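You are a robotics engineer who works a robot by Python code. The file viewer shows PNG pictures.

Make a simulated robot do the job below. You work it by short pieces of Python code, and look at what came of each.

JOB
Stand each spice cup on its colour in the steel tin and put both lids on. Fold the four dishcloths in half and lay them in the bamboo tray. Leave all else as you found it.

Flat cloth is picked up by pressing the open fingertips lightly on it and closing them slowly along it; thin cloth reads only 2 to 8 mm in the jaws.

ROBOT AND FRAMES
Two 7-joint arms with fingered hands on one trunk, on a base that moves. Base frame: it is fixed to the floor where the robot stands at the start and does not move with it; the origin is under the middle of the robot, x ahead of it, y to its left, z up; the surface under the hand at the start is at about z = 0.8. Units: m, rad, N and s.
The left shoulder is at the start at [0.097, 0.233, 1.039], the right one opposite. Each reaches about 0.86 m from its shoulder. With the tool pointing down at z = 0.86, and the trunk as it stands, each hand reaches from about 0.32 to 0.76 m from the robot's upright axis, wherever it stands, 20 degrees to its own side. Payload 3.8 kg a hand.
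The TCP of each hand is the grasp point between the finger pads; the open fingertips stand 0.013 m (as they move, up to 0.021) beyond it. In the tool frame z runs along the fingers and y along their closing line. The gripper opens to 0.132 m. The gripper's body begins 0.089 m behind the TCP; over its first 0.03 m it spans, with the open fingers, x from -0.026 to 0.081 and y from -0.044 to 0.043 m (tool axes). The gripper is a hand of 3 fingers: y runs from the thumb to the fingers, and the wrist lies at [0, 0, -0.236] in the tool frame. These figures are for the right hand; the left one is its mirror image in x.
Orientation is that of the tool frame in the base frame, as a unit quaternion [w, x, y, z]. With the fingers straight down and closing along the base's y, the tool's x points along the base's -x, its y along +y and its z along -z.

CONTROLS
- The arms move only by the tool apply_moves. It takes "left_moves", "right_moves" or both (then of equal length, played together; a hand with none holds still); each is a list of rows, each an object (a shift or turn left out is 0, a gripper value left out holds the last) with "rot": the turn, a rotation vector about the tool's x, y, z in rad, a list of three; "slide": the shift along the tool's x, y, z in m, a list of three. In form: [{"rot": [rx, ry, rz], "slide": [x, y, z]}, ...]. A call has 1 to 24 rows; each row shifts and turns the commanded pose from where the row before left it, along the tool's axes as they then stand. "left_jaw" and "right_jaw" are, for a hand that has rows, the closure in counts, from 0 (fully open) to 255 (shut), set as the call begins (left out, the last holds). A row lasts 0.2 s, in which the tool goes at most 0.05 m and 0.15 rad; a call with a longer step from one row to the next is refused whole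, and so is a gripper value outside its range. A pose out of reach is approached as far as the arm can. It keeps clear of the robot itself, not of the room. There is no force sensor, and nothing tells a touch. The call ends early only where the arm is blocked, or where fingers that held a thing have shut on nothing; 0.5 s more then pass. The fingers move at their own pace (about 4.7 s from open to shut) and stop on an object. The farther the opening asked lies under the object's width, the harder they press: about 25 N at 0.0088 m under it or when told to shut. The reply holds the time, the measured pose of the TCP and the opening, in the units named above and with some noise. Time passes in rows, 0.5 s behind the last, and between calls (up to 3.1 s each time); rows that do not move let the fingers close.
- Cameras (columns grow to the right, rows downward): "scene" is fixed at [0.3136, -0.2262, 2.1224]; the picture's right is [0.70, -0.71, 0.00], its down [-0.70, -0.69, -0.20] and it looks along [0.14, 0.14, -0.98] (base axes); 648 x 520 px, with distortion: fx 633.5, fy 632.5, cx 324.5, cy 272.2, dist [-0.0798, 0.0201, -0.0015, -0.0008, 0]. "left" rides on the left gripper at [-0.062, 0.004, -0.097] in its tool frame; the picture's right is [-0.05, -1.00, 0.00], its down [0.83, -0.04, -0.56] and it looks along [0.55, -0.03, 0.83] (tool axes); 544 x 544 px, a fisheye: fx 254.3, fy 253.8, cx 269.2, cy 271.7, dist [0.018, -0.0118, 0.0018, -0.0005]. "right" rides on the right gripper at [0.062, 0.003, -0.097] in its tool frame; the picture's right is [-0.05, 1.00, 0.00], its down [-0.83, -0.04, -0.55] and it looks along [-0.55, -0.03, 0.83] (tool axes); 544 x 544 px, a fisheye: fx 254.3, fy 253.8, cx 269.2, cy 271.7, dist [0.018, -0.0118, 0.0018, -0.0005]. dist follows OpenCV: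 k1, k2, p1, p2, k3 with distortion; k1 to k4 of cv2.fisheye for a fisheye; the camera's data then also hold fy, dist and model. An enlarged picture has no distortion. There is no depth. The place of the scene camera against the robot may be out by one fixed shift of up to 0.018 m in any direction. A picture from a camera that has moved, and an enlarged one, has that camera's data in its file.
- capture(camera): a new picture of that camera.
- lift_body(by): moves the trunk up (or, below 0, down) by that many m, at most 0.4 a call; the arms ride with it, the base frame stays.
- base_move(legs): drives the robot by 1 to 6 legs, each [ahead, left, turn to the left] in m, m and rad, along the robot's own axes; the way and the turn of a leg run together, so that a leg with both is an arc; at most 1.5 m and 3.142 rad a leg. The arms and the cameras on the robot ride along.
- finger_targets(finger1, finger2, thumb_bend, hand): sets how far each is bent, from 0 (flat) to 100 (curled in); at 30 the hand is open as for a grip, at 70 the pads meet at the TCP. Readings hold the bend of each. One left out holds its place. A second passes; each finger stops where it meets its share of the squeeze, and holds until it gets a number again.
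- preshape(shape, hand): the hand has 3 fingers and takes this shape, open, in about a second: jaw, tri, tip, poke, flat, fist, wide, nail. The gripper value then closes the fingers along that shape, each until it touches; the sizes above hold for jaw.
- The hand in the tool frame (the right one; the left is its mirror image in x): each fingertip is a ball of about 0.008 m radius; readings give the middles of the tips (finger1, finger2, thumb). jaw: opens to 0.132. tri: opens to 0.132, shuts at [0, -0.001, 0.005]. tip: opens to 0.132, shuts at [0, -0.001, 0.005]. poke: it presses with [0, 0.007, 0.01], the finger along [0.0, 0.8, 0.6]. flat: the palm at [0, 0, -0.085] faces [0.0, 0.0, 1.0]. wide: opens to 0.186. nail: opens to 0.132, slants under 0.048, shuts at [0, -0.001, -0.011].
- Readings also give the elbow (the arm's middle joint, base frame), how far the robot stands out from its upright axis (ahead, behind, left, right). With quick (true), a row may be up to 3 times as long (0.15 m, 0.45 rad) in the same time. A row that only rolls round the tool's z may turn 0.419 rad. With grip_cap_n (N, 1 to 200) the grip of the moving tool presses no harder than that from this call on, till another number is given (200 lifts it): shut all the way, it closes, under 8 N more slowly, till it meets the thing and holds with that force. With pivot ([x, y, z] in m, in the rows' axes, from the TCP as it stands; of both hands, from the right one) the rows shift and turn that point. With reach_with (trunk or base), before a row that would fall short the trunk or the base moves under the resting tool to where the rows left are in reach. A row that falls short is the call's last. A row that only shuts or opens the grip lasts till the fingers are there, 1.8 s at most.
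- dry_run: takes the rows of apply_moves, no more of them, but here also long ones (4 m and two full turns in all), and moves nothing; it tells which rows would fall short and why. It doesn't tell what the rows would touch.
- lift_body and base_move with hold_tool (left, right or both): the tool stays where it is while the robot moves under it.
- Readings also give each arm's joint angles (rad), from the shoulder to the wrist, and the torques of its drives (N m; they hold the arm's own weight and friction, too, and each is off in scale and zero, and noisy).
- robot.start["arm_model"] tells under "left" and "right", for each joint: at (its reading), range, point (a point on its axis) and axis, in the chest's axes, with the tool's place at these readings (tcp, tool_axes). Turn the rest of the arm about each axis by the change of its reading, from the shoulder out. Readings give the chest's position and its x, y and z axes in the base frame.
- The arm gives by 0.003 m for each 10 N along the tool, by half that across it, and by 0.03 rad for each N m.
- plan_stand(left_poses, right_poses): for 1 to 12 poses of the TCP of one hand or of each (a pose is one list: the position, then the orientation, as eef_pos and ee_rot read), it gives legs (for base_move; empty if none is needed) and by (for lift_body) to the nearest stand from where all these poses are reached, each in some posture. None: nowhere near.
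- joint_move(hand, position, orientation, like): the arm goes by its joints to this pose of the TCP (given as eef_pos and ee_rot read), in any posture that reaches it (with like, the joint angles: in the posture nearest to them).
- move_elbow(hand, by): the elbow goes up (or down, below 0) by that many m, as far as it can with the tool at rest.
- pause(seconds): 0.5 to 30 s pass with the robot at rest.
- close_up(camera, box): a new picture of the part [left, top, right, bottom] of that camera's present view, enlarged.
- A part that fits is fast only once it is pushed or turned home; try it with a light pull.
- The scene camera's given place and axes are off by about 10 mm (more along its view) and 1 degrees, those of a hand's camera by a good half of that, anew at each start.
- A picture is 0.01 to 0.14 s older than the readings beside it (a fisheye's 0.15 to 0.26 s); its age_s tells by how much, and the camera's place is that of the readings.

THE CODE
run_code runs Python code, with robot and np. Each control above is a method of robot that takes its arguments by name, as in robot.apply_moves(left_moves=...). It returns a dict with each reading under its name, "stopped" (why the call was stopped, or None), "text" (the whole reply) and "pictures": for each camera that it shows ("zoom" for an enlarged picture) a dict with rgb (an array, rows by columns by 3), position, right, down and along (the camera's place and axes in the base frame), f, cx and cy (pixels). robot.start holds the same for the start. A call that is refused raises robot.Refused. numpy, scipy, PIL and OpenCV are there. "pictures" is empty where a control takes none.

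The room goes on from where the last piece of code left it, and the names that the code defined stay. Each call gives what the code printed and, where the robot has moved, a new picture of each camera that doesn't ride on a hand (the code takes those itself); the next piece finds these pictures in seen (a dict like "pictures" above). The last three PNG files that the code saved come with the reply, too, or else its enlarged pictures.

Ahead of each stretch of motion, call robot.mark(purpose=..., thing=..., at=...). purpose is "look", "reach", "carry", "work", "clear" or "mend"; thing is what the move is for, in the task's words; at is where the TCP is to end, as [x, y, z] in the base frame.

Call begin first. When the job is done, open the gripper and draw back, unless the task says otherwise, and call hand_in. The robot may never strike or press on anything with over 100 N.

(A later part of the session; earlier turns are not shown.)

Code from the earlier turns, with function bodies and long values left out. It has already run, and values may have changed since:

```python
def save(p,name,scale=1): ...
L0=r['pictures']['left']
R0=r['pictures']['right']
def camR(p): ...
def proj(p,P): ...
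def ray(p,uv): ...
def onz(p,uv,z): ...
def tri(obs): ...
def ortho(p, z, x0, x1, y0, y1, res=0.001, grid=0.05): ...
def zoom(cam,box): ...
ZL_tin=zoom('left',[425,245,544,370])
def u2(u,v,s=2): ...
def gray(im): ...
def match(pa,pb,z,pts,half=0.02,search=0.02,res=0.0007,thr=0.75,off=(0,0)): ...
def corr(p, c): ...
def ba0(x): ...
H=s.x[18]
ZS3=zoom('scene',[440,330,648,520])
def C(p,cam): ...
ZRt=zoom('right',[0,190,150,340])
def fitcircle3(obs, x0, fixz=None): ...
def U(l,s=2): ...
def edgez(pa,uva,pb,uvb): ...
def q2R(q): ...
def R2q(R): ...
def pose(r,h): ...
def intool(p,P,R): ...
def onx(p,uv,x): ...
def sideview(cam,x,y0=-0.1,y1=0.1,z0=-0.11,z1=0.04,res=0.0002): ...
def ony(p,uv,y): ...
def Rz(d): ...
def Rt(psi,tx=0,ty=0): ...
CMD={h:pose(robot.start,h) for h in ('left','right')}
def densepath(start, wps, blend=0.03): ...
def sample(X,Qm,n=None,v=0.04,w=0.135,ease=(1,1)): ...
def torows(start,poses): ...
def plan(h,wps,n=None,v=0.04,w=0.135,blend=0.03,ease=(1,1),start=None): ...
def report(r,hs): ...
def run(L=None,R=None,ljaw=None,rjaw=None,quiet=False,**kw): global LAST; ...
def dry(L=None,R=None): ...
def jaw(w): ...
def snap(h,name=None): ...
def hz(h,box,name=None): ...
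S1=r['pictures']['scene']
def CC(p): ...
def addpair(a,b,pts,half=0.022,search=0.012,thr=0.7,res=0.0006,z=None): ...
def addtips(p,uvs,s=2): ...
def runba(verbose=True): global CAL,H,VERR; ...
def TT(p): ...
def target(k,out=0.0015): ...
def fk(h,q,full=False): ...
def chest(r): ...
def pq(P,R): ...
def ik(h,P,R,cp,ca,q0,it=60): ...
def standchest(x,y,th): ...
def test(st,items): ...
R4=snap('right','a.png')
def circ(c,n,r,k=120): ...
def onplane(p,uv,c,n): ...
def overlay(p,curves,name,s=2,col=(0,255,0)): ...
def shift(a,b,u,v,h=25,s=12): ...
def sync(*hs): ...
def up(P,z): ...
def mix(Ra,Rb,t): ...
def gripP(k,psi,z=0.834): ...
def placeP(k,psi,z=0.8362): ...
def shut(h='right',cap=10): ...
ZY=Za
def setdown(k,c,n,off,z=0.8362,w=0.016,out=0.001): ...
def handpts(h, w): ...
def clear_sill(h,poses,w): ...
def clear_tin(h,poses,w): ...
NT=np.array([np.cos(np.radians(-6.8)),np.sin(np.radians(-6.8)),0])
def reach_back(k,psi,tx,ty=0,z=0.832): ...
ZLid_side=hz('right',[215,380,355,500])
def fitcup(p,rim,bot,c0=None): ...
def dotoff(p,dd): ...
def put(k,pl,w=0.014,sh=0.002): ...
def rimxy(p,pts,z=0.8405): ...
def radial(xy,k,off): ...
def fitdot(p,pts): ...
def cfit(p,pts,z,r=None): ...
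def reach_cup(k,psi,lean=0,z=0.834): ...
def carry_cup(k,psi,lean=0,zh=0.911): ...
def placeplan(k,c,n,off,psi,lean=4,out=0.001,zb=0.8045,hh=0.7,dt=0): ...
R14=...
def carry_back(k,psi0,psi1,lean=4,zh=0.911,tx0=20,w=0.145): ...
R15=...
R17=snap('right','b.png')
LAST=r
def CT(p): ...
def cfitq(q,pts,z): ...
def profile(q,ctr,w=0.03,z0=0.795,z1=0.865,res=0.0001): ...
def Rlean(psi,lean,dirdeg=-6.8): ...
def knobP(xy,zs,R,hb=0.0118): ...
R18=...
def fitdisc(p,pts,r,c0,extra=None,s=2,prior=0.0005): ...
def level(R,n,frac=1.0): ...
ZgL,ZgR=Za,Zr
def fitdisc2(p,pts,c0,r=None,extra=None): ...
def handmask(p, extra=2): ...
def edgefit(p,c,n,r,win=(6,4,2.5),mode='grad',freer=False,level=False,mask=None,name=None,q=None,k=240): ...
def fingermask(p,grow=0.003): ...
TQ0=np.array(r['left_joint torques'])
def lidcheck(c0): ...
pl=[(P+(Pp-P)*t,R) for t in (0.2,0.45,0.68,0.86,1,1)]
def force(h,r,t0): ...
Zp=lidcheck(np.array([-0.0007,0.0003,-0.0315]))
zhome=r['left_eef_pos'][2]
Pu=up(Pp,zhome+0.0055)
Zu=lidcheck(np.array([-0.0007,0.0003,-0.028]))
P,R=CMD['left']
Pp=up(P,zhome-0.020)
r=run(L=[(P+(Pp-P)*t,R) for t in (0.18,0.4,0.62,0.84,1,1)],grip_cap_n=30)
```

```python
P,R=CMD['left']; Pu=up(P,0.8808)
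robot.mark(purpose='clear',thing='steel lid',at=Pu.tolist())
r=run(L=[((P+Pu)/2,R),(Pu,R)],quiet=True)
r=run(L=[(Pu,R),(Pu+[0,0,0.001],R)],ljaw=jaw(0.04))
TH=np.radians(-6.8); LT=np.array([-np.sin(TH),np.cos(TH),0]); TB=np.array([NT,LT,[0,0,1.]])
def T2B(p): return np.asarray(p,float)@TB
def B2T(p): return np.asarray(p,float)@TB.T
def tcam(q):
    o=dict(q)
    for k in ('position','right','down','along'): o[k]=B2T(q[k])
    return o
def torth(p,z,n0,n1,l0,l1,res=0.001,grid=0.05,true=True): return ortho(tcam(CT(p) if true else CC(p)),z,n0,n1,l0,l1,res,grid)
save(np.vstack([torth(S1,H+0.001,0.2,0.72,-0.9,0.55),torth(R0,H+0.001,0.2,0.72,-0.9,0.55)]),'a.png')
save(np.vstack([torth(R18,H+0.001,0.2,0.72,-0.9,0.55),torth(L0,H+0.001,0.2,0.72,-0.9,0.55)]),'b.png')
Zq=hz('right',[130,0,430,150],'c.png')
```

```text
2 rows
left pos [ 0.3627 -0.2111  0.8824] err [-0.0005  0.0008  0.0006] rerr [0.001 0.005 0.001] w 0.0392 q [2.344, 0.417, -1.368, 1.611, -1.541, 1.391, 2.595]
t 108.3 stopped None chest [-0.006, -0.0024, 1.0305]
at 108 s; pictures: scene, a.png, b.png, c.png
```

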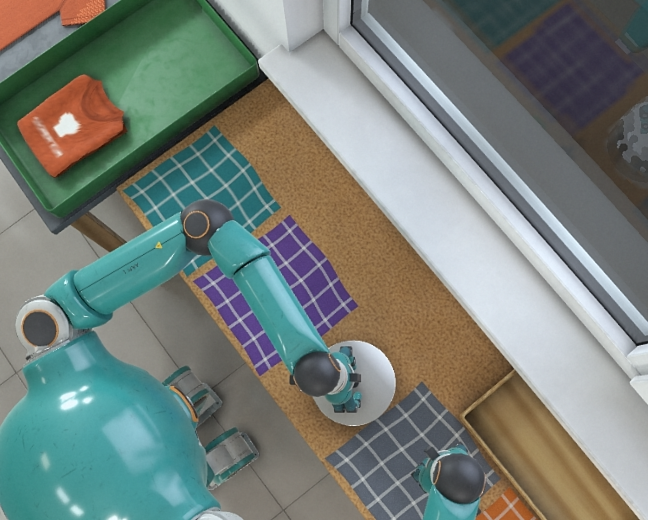

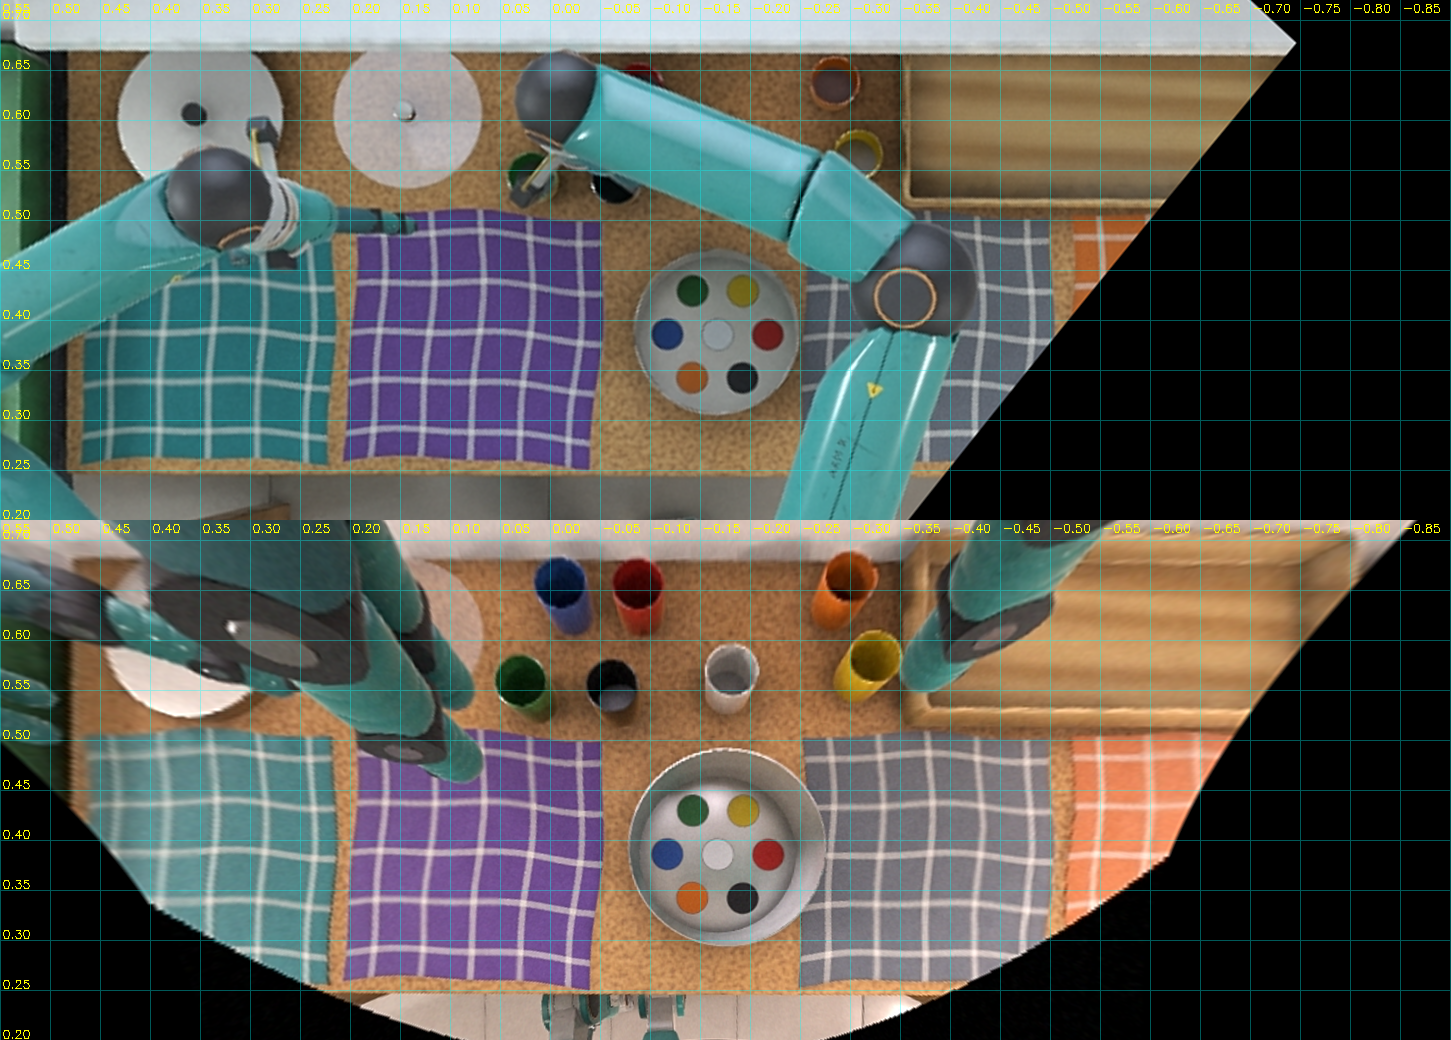

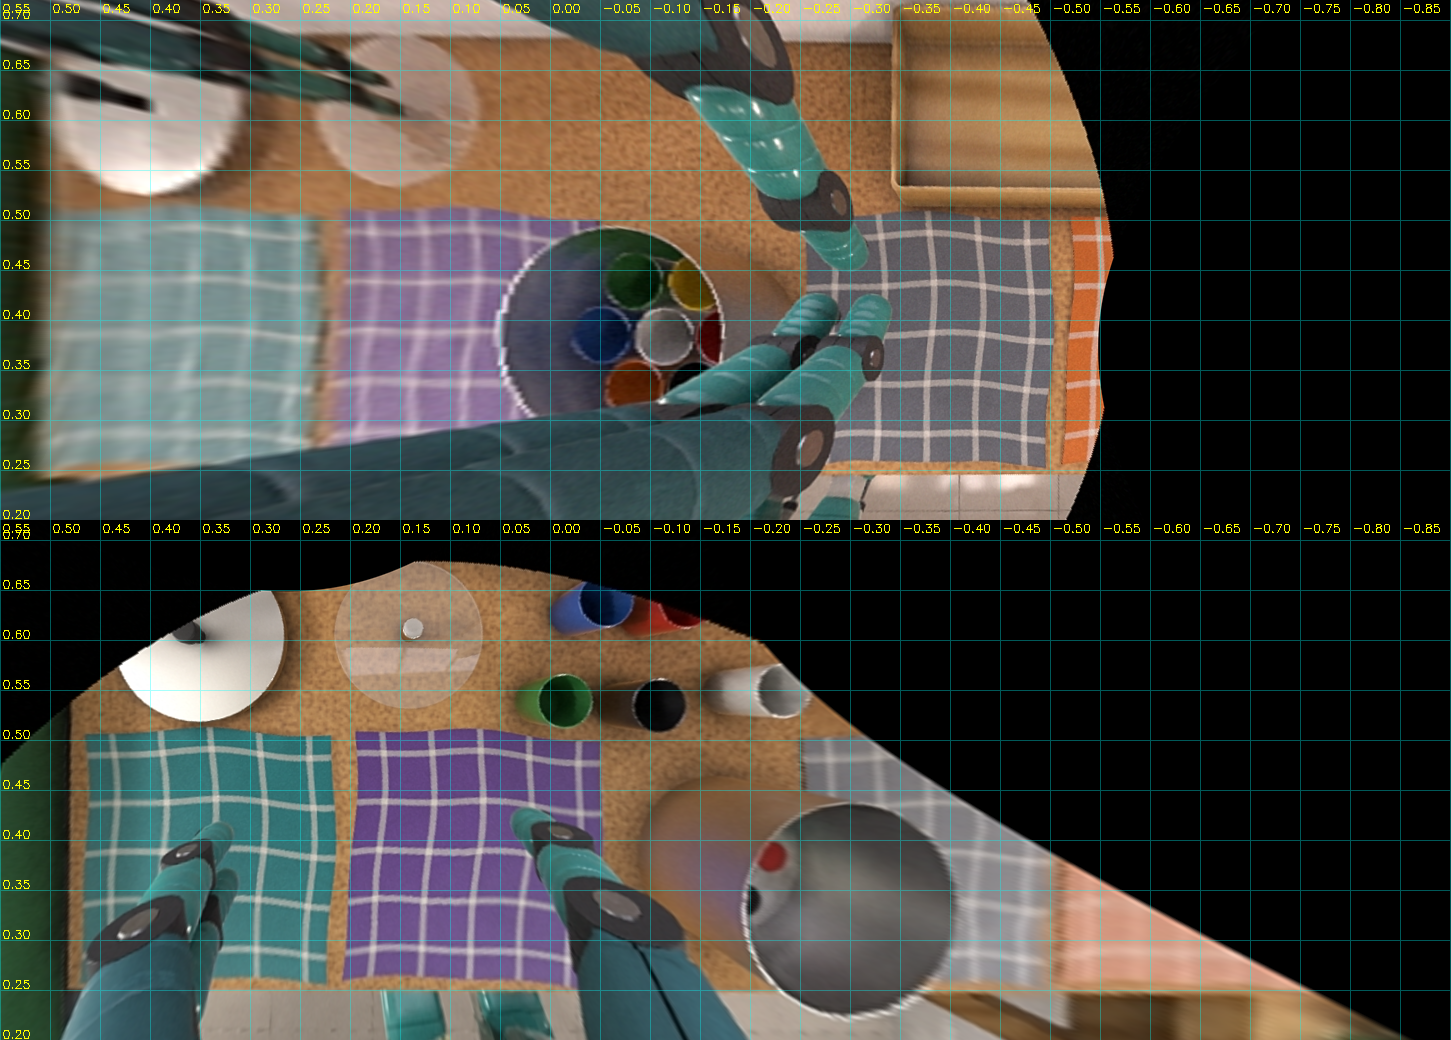

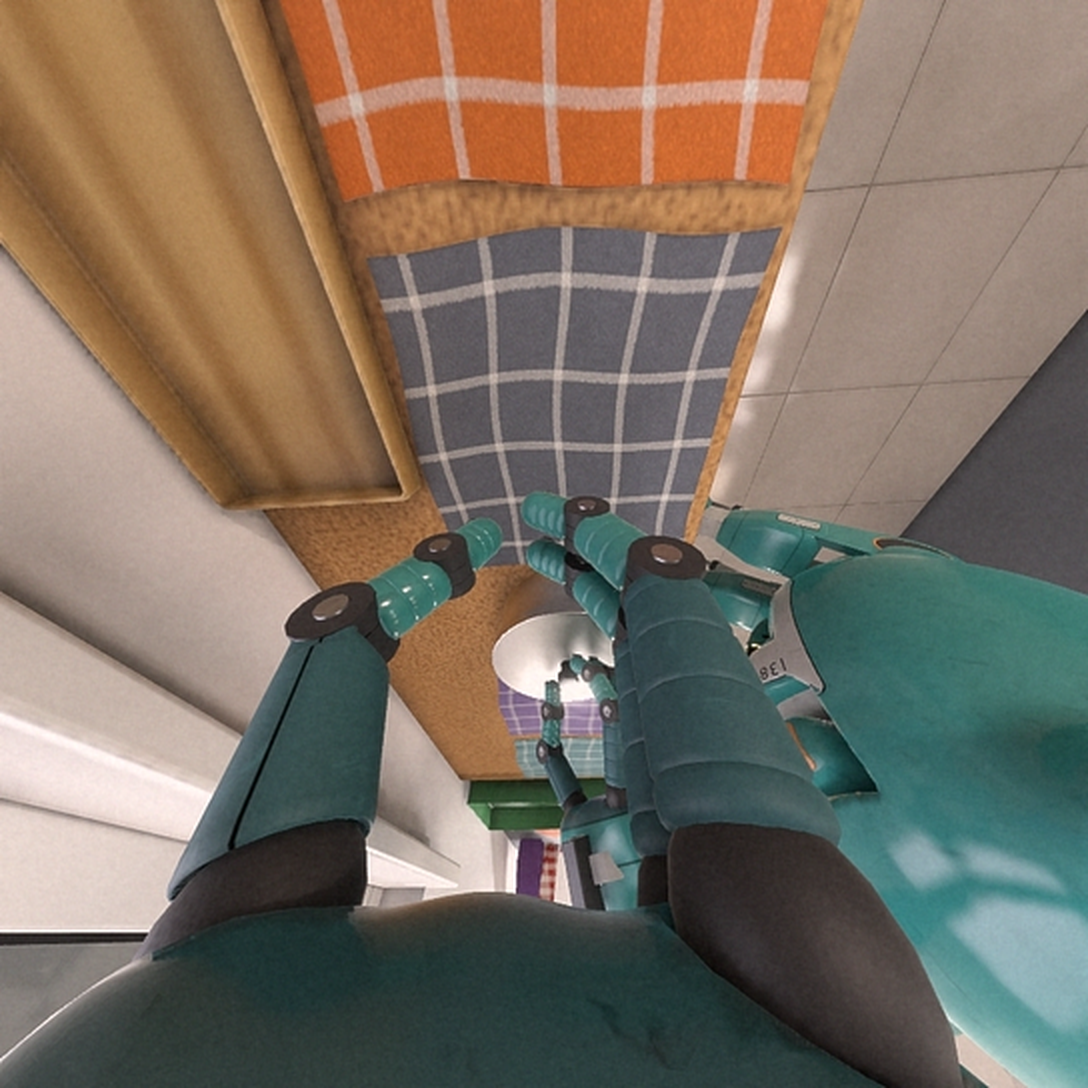

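```python
def trit(obs):
    X,e=tri([(CT(p),U([uv])[0]) for p,uv in obs]); return np.round(B2T(X),4),np.round(e,4)
print('side table corner top',trit([(ZL_tin,(741,421)),(R15,(577,913)),(R17,(31,724))]))
print('side table corner bottom',trit([(ZL_tin,(718,398)),(R15,(575,897)),(R17,(38,711))]))
for p in (ZY,): p.setdefault('hand','right')
print('tray inner top near-left',trit([(ZRt,(895,492)),(ZS3,(210,461)),(R18,(277,440))]))
print('tray top far-left',trit([(ZRt,(1000,772)),(R18,(82,490)),(R14,(243,236))]))
print('tray top far-right',trit([(ZRt,(185,733)),(R17,(508,927)),(R4,(325,889))]))
print('tray top near-right',trit([(R17,(386,904)),(R15,(960,832))]))
save(np.vstack([torth(R18,0.831,0.48,0.72,-0.82,-0.3,0.0005,0.02),torth(ZRt,0.831,0.48,0.72,-0.82,-0.3,0.0005,0.02),torth(ZS3,0.831,0.48,0.72,-0.82,-0.3,0.0005,0.02)]),'a.png')
print('bin corner',trit([(ZgR,(62,1040)),(ZLid_side,(337,822))]))
print('bin near corner',B2T(onz(CT(S1),U([(97,418)]),0.87)),B2T(onz(CT(S1),U([(512,123)]),0.87)))
```

```text
side table corner top (array([-0.0315, -0.8227,  0.7781]), array([0.0004, 0.0058, 0.0057]))
side table corner bottom (array([-0.0149, -0.7902,  0.7616]), array([0.0029, 0.0057, 0.0029]))
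tray inner top near-left (array([ 0.5232, -0.3604,  0.823 ]), array([0.0006, 0.0019, 0.0015]))
tray top far-left (array([ 0.6768, -0.3545,  0.8283]), array([0.0039, 0.0013, 0.0028]))
tray top far-right (array([ 0.6864, -0.7639,  0.8218]), array([0.0006, 0.0025, 0.002 ]))
tray top near-right (array([ 0.5227, -0.7898,  0.8152]), array([0.0011, 0.0011]))
bin corner (array([0.6576, 0.4825, 0.8553]), array([0.0001, 0.0001]))
bin near corner [[0.11431241 0.50189056 0.87      ]] [[0.65584618 0.49789384 0.87      ]]
at 108 s; pictures: a.png
```

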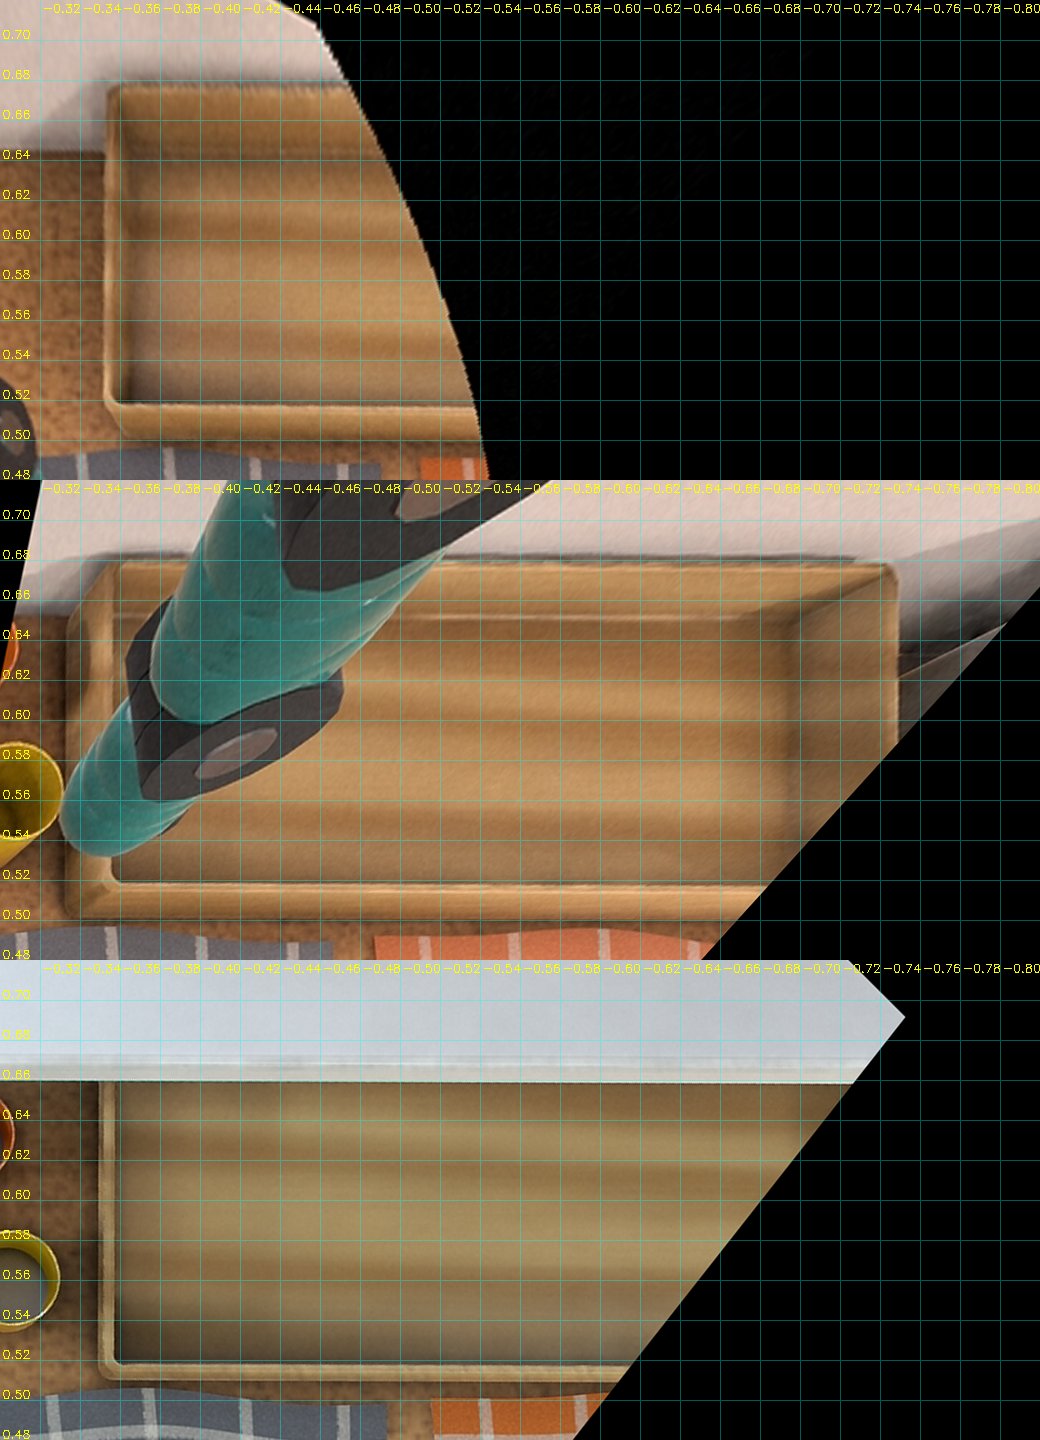

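```python
PSI=83.2
def Rc(pitch,yaw=0): return Rt(PSI+yaw,pitch)
OFF={'left':np.array([0.002,0,-0.0030]),'right':np.array([-0.001,0.0005,0.0012])}
def W(h,n,l,z): return T2B([n,l,z])+OFF[h]
def iktest(st,items):
    cp,ca=standchest(*st)
    q={'left':np.array([2.2,1.1,-1.4,1.9,-1.5,1.4,1.4]),'right':np.array([2.3,1.1,-1.5,1.9,1.8,-1.4,-1.8])}
    for nm,h,P,R in items:
        qq,e,mg=ik(h,P,R,cp,ca,q[h]); q[h]=qq; pts=fk(h,qq,True)[2]
        print('  %-8s %-5s e%5.1f'%(nm,h,e),np.round(qq,2),'margin',round(mg.min(),2),mg.argmin()+1,'elbow',np.round(B2T(cp+ca.T@pts[3]),2),'sill',clear_sill(h,[(P,R)],0.0)[0])
items=[]
for nm,n_,l_,z_,p_ in (('grey',0.382,-0.376,0.817,0),('orange',0.382,-0.641,0.817,0),('up',0.382,-0.641,0.96,10),('over',0.53,-0.54,0.96,40),('in',0.58,-0.54,0.935,65),('touch',0.62,-0.54,0.905,72),('mid',0.59,-0.54,0.87,45),('end',0.555,-0.54,0.842,15)):
    for h,s_ in (('left',1),('right',-1)): items.append((nm,h,W(h,n_,l_+s_*0.088,z_),Rc(p_)))
print(B2T([*LAST['robot x, y, heading'][:2],0]))
b=T2B([-0.057,-0.48,0]); iktest((b[0],b[1],-6.8),items)
```

```text
[-0.05729035 -0.00179604  0.        ]
  grey     left  e  0.0 [ 2.07  1.36 -1.47  2.16 -1.45  1.4   1.25] margin 0.35 4 elbow [ 0.26 -0.02  1.1 ] sill 202
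  grey     right e  0.0 [ 2.28  0.72 -1.55  1.84  1.76 -1.36 -1.56] margin 0.65 6 elbow [ 0.35 -0.76  1.11] sill 205
  orange   left  e  0.0 [ 2.23  0.55 -1.47  1.68 -1.42  1.43  1.59] margin 0.58 6 elbow [ 0.36 -0.26  1.09] sill 202
  orange   right e  0.0 [ 2.17  1.53 -1.63  2.18  1.73 -1.34 -2.05] margin 0.33 4 elbow [ 0.22 -0.97  1.12] sill 205
  up       left  e  0.0 [ 2.45  0.61 -1.31  1.71 -1.36  1.63  1.65] margin 0.38 6 elbow [ 0.34 -0.25  1.17] sill 199
  up       right e  0.0 [ 2.43  1.63 -1.45  2.2   1.89 -1.58 -2.04] margin 0.32 4 elbow [ 0.18 -0.98  1.16] sill 203
  over     left  e  0.0 [ 2.41  0.91 -1.51  1.91 -1.91  1.43  1.58] margin 0.56 1 elbow [ 0.33 -0.16  1.16] sill 81
  over     right e  0.0 [ 2.35  1.27 -1.48  2.1   1.23 -1.36 -1.72] margin 0.42 4 elbow [ 0.28 -0.91  1.15] sill 84
  in       left  e  0.0 [ 2.37  0.84 -1.76  2.   -2.53  1.41  1.93] margin 0.33 5 elbow [ 0.34 -0.17  1.14] sill 37
  in       right e  0.0 [ 2.15  1.23 -1.58  2.2   0.5  -1.33 -1.41] margin 0.31 4 elbow [ 0.29 -0.91  1.11] sill 38
  touch    left  e  0.0 [ 2.55  0.65 -2.19  1.87 -2.63  1.24  2.31] margin 0.23 5 elbow [ 0.34 -0.24  1.18] sill 15
  touch    right e  0.0 [ 2.04  1.15 -1.63  2.07  0.23 -1.28 -1.32] margin 0.44 4 elbow [ 0.31 -0.9   1.07] sill 15
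  mid      left  e  0.0 [ 2.57  0.74 -2.06  1.79 -2.06  0.98  1.85] margin 0.4 1 elbow [ 0.33 -0.21  1.19] sill 30
  mid      right e  0.0 [ 2.13  1.17 -1.55  1.98  0.89 -1.2  -1.64] margin 0.53 4 elbow [ 0.3 -0.9  1.1] sill 31
  end      left  e  0.0 [ 2.47  0.73 -1.92  1.47 -1.34  1.09  1.19] margin 0.5 1 elbow [ 0.34 -0.21  1.16] sill 53
  end      right e  0.0 [ 2.11  1.07 -1.43  1.67  1.5  -1.37 -2.06] margin 0.64 6 elbow [ 0.32 -0.87  1.09] sill 54
at 108 s; pictures: none, as the robot has not moved
```

```python
sync(); PL,RL=CMD['left']; PR,RR=CMD['right']
ZC=H+0.002+0.0125   # TCP height with the tips just on the cloth
GA={'left':W('left',0.3855,0.163,ZC-0.002),'right':W('right',0.3765,-0.013,ZC-0.002)}
Rg=Rc(-1,-2.5)
nrow=15
pL=plan('left',[(up(PL,0.925),RL),(up(GA['left'],0.915)-LT*0.05,Rg),(up(GA['left'],0.84),Rg)],n=nrow,blend=0.04,ease=(1,0))
pR=plan('right',[(up(PR*0.7+GA['right']*0.3,0.945),RR),(up(GA['right'],0.935)-LT*0.02,Rg),(up(GA['right'],0.843),Rg)],n=nrow,blend=0.04,ease=(1,0))
for pl,h in ((pL,'left'),(pR,'right')):
    pl+=[(GA[h]+[0,0,dz],Rg) for dz in (0.012,0.005,0.0015,0)]
print(np.round([B2T(a[0]-b[0])[1] for a,b in zip(pL,pR)],3)); print(np.round([B2T(p[0])[1:] for p in pR],3).tolist()); print(clear_tin('right',pR,0.055))
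print(max(np.linalg.norm(r_['slide']) for r_ in torows(CMD['left'],pL)+torows(CMD['right'],pR)))
r=dry(L=pL,R=pR)
```

```text
[0.194 0.173 0.169 0.167 0.165 0.163 0.161 0.16  0.158 0.156 0.154 0.153 0.157 0.167 0.176 0.176 0.176 0.176 0.176]
[[-0.361, 0.941], [-0.336, 0.942], [-0.306, 0.943], [-0.276, 0.944], [-0.246, 0.944], [-0.217, 0.943], [-0.187, 0.942], [-0.157, 0.94], [-0.128, 0.939], [-0.098, 0.938], [-0.068, 0.936], [-0.041, 0.926], [-0.025, 0.901], [-0.019, 0.872], [-0.013, 0.843], [-0.013, 0.829], [-0.013, 0.822], [-0.013, 0.819], [-0.013, 0.817]]
[114  95  76  65  62  61  67  69  59  55  57  60  56  56  61  48  41  37  36]
0.029826546589950723
every row is in reach
left fingertips at the last pose, as now bent (base frame): [[0.38, 0.132, 0.809], [0.376, 0.109, 0.809], [0.434, 0.111, 0.809]]
right fingertips at the last pose, as now bent (base frame): [[0.364, -0.068, 0.812], [0.368, -0.044, 0.812], [0.391, -0.061, 0.812]]
at 108 s; pictures: scene
```

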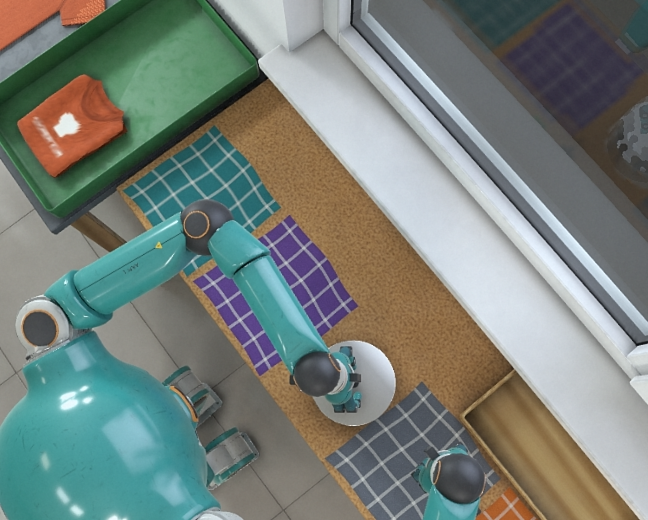

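```python
robot.mark(purpose='reach',thing='purple dishcloth',at=GA['right'].tolist())
r=run(L=pL,R=pR,ljaw=jaw(0.055),rjaw=jaw(0.055))
for h in ('left','right'): print(h,r[h+'_fingertips'],r[h+'_joint torques'])
La=snap('left','a.png'); Ra_=snap('right','b.png')
z=zoom('scene',[295,325,410,440]); z['hand']='scene'; save(z,'c.png',2)
```

```text
19 rows
left pos [0.4057 0.1159 0.8128] err [ 0.0016 -0.0003 -0.0001] rerr [-0.    -0.005  0.001] w 0.0545 q [1.946, 1.251, -1.295, 2.11, -1.475, 1.504, 1.258]
right pos [ 0.3713 -0.0567  0.8164] err [-0.      0.0003 -0.0007] rerr [-0.004  0.003  0.002] w 0.0545 q [2.178, 0.796, -1.456, 1.911, 1.721, -1.436, -1.522]
t 112.4 stopped None chest [-0.006, -0.0024, 1.0305]
left [[-0.0124, 0.0355, 0.0048], [0.012, 0.0347, 0.0052], [-0.0004, -0.0353, 0.004]] [12.69, 3.7, 5.9, 0.74, 0.05, -0.24, 0.12]
right [[0.0118, 0.0346, 0.0047], [-0.0123, 0.0351, 0.0054], [0.0, -0.0362, 0.0049]] [13.58, 3.25, 6.09, -0.09, -0.1, -0.01, 0.04]
at 112 s; pictures: scene, a.png, b.png, c.png
```

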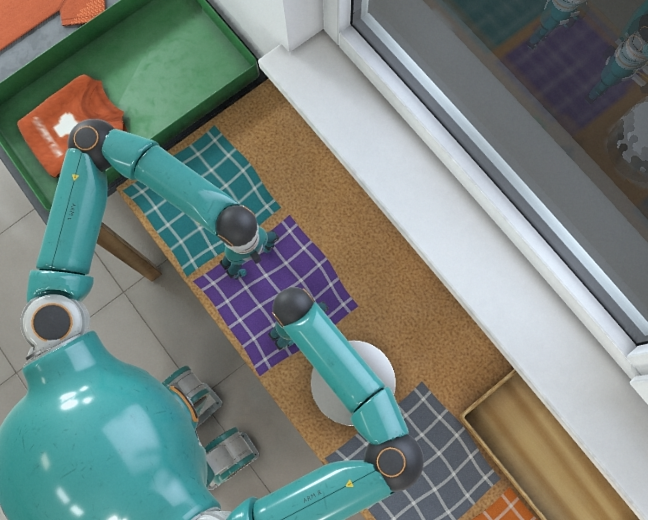

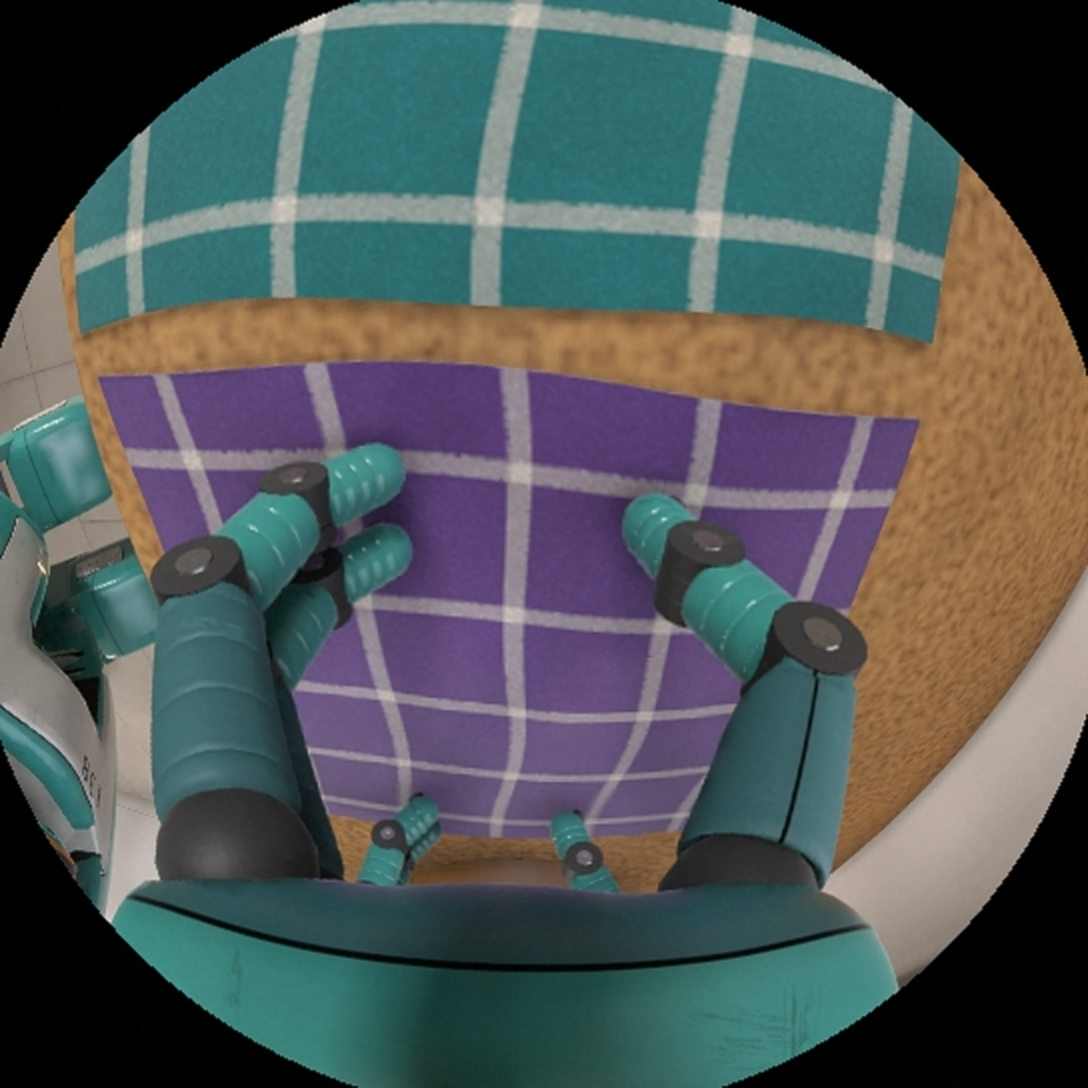

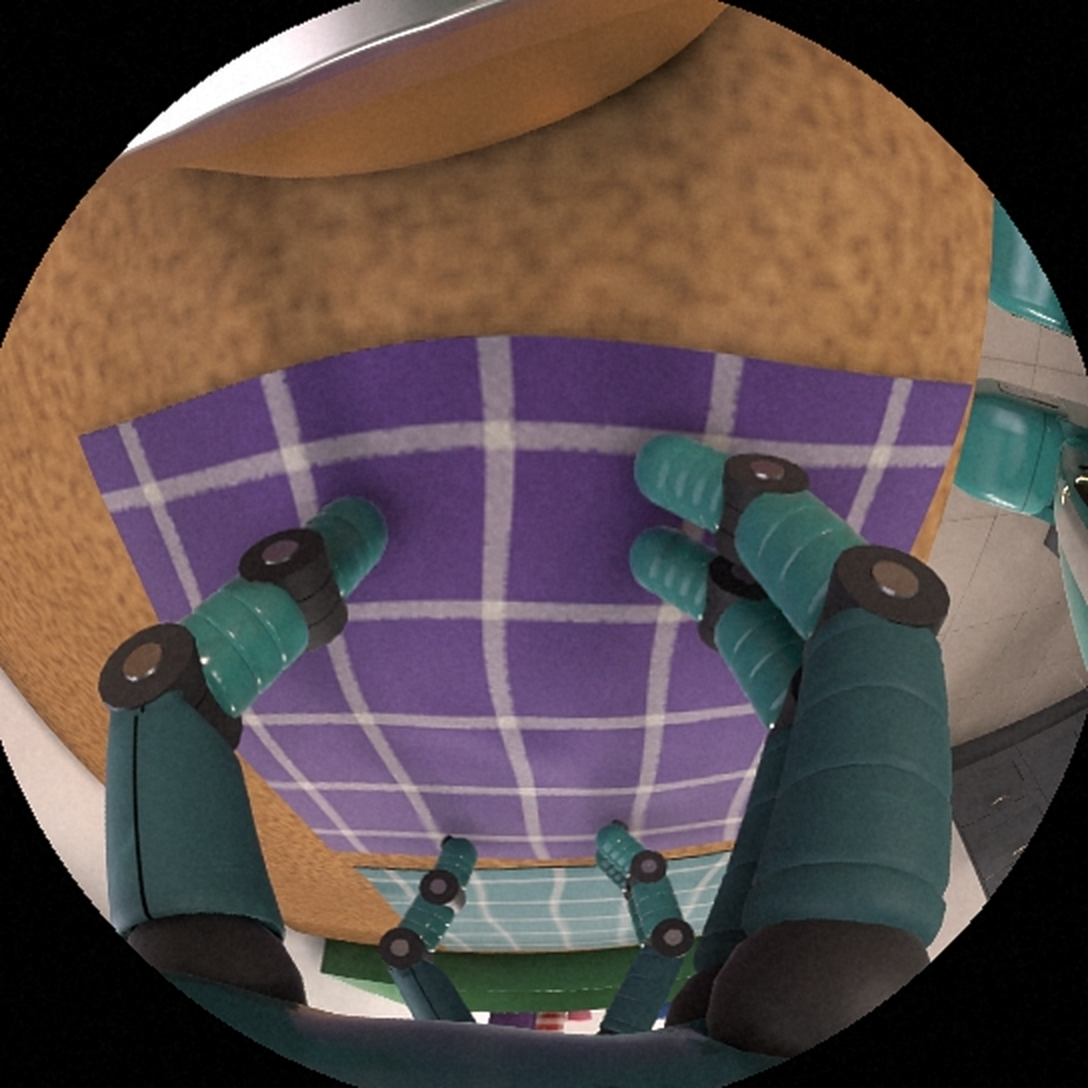

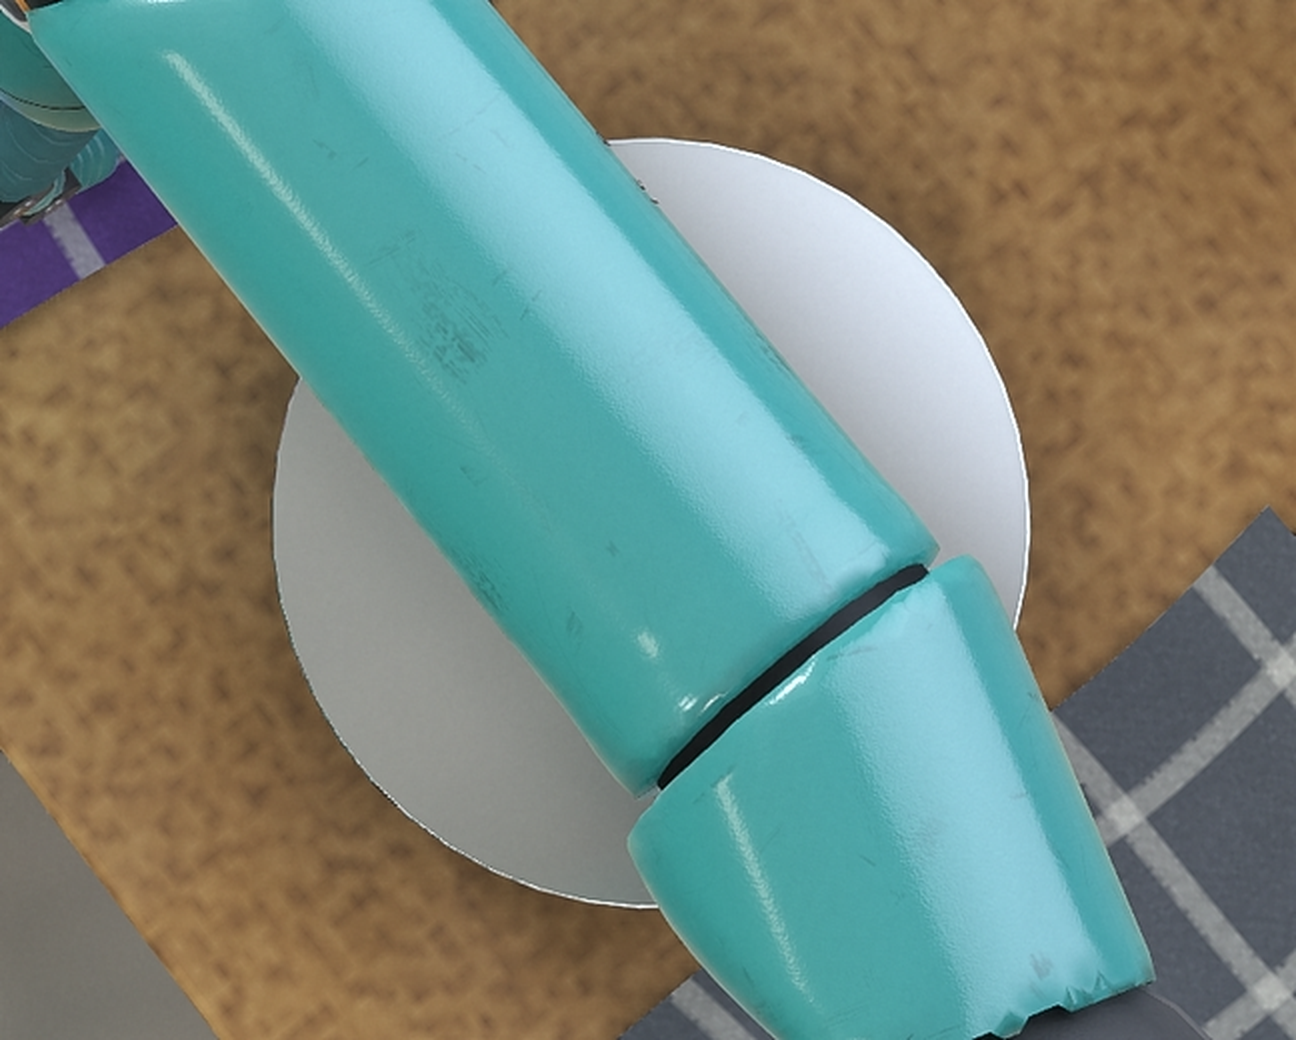

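```python
import inspect
print(CMD, OFF, GA, ZC, H)
pl=snap('left','l.png'); pr=snap('right','r.png')
```

```text
{'left': (array([0.40408805, 0.11620865, 0.81285711]), array([[-0.16160382, -0.98670541, -0.01722301],
       [-0.98685572,  0.16157921,  0.00282038],
       [ 0.        ,  0.01745241, -0.9998477 ]])), 'right': (array([ 0.37131226, -0.05698765,  0.81705711]), array([[-0.16160382, -0.98670541, -0.01722301],
       [-0.98685572,  0.16157921,  0.00282038],
       [ 0.        ,  0.01745241, -0.9998477 ]]))} {'left': array([ 0.002,  0.   , -0.003]), 'right': array([-0.001 ,  0.0005,  0.0012])} {'left': array([0.40408805, 0.11620865, 0.81285711]), 'right': array([ 0.37131226, -0.05698765,  0.81705711])} 0.8178571115722995 0.8033571115722995
at 112 s; pictures: l.png, r.png
```

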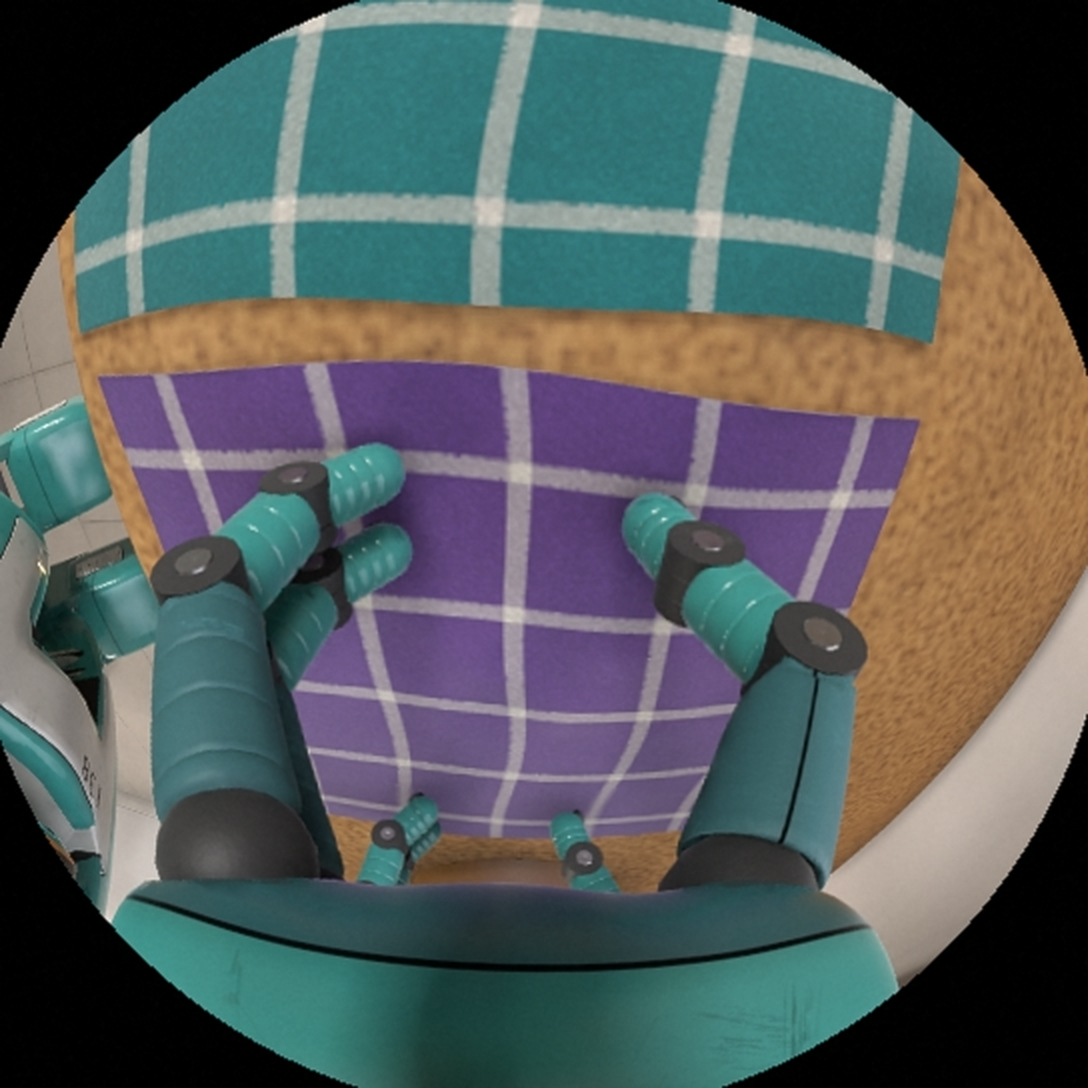

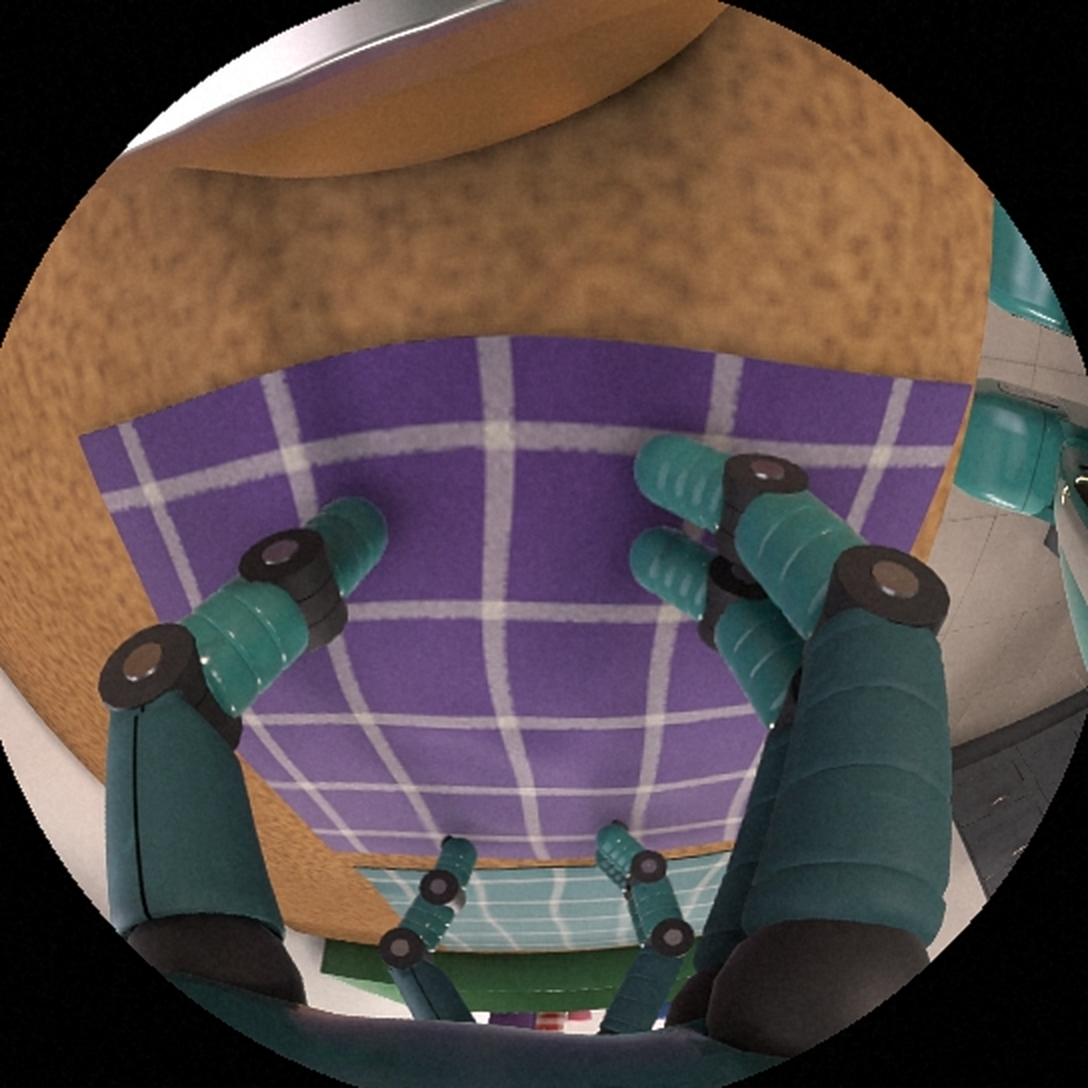

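```python
T0={h:np.array(LAST[h+'_joint torques']) for h in ('left','right')}
robot.mark(purpose='reach',thing='purple dishcloth',at=list(map(float,CMD['right'][0]-[0,0,0.003])))
L=[(CMD['left'][0]-[0,0,0.0035],CMD['left'][1])]
R=[(CMD['right'][0]-[0,0,0.003],CMD['right'][1])]
r=run(L=L,R=R)
for h in ('left','right'): print(h,force(h,r,T0[h]),r[h+'_joint torques'],np.round(r[h+'_fingertips'],4))
pl=snap('left','l.png'); pr=snap('right','r.png')
print(r['text'])
```

```text
1 rows
left pos [0.4055 0.1161 0.8115] err [ 0.0014 -0.0001  0.0021] rerr [-0.    -0.005  0.002] w 0.0547 q [1.943, 1.25, -1.295, 2.11, -1.478, 1.503, 1.26]
right pos [ 0.3713 -0.0569  0.8153] err [-0.      0.0001  0.0012] rerr [-0.003  0.001  0.001] w 0.0546 q [2.176, 0.796, -1.456, 1.911, 1.717, -1.435, -1.522]
t 112.9 stopped None chest [-0.0065, -0.0024, 1.0305]
left [ 0.8 -1.4 -4.4] [11.55, 2.76, 4.89, 0.39, 0.11, -0.3, 0.05] [[-0.0114  0.0359  0.005 ]
 [ 0.012   0.0347  0.0052]
 [ 0.0001 -0.0362  0.0044]]
right [ 0.9  0.9 -4.3] [12.23, 2.64, 5.05, -0.5, 0.01, 0.12, -0.06] [[ 0.0118  0.0346  0.0047]
 [-0.0123  0.0351  0.0054]
 [ 0.     -0.0362  0.0049]]
time: 112.9
left_eef_pos: [0.4055, 0.1161, 0.8115]
left_ee_rot: [-0.004, -0.648, 0.761, 0.005]
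left_gripper_width: 0.0547
left_shape: jaw
left_bend: [53.0, 53.0, 53.0]
left_fingertips: [[-0.0114, 0.0359, 0.005], [0.012, 0.0347, 0.0052], [0.0001, -0.0362, 0.0044]]
left_joint angles: [1.943, 1.25, -1.295, 2.11, -1.478, 1.503, 1.26]
left_joint torques: [11.55, 2.76, 4.89, 0.39, 0.11, -0.3, 0.05]
left_elbow: [0.3361, 0.4049, 1.0669]
right_eef_pos: [0.3713, -0.0569, 0.8153]
right_ee_rot: [-0.007, -0.648, 0.762, 0.006]
right_gripper_width: 0.0546
right_shape: jaw
right_bend: [54.0, 54.0, 53.0]
right_fingertips: [[0.0118, 0.0346, 0.0047], [-0.0123, 0.0351, 0.0054], [0.0, -0.0362, 0.0049]]
right_joint angles: [2.176, 0.796, -1.456, 1.911, 1.717, -1.435, -1.522]
right_joint torques: [12.23, 2.64, 5.05, -0.5, 0.01, 0.12, -0.06]
right_elbow: [0.3149, -0.3469, 1.0891]
left joints allow a turn about the tool's z of: [4.189, -1.745]
right joints allow a turn about the tool's z of: [5.061, -1.396]
trunk travel left (down, up): [-0.33, 0.151]
robot x, y, heading: [-0.0571, 0.005, -0.118]
stands out: [0.52, 0.28, 0.51, 0.36]
chest position: [-0.0065, -0.0024, 1.0305]
chest axes: [[0.8556, -0.1012, -0.5076], [0.1175, 0.9931, 0.0001], [0.5041, -0.0597, 0.8616]]
at 113 s; pictures: scene, l.png, r.png
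```

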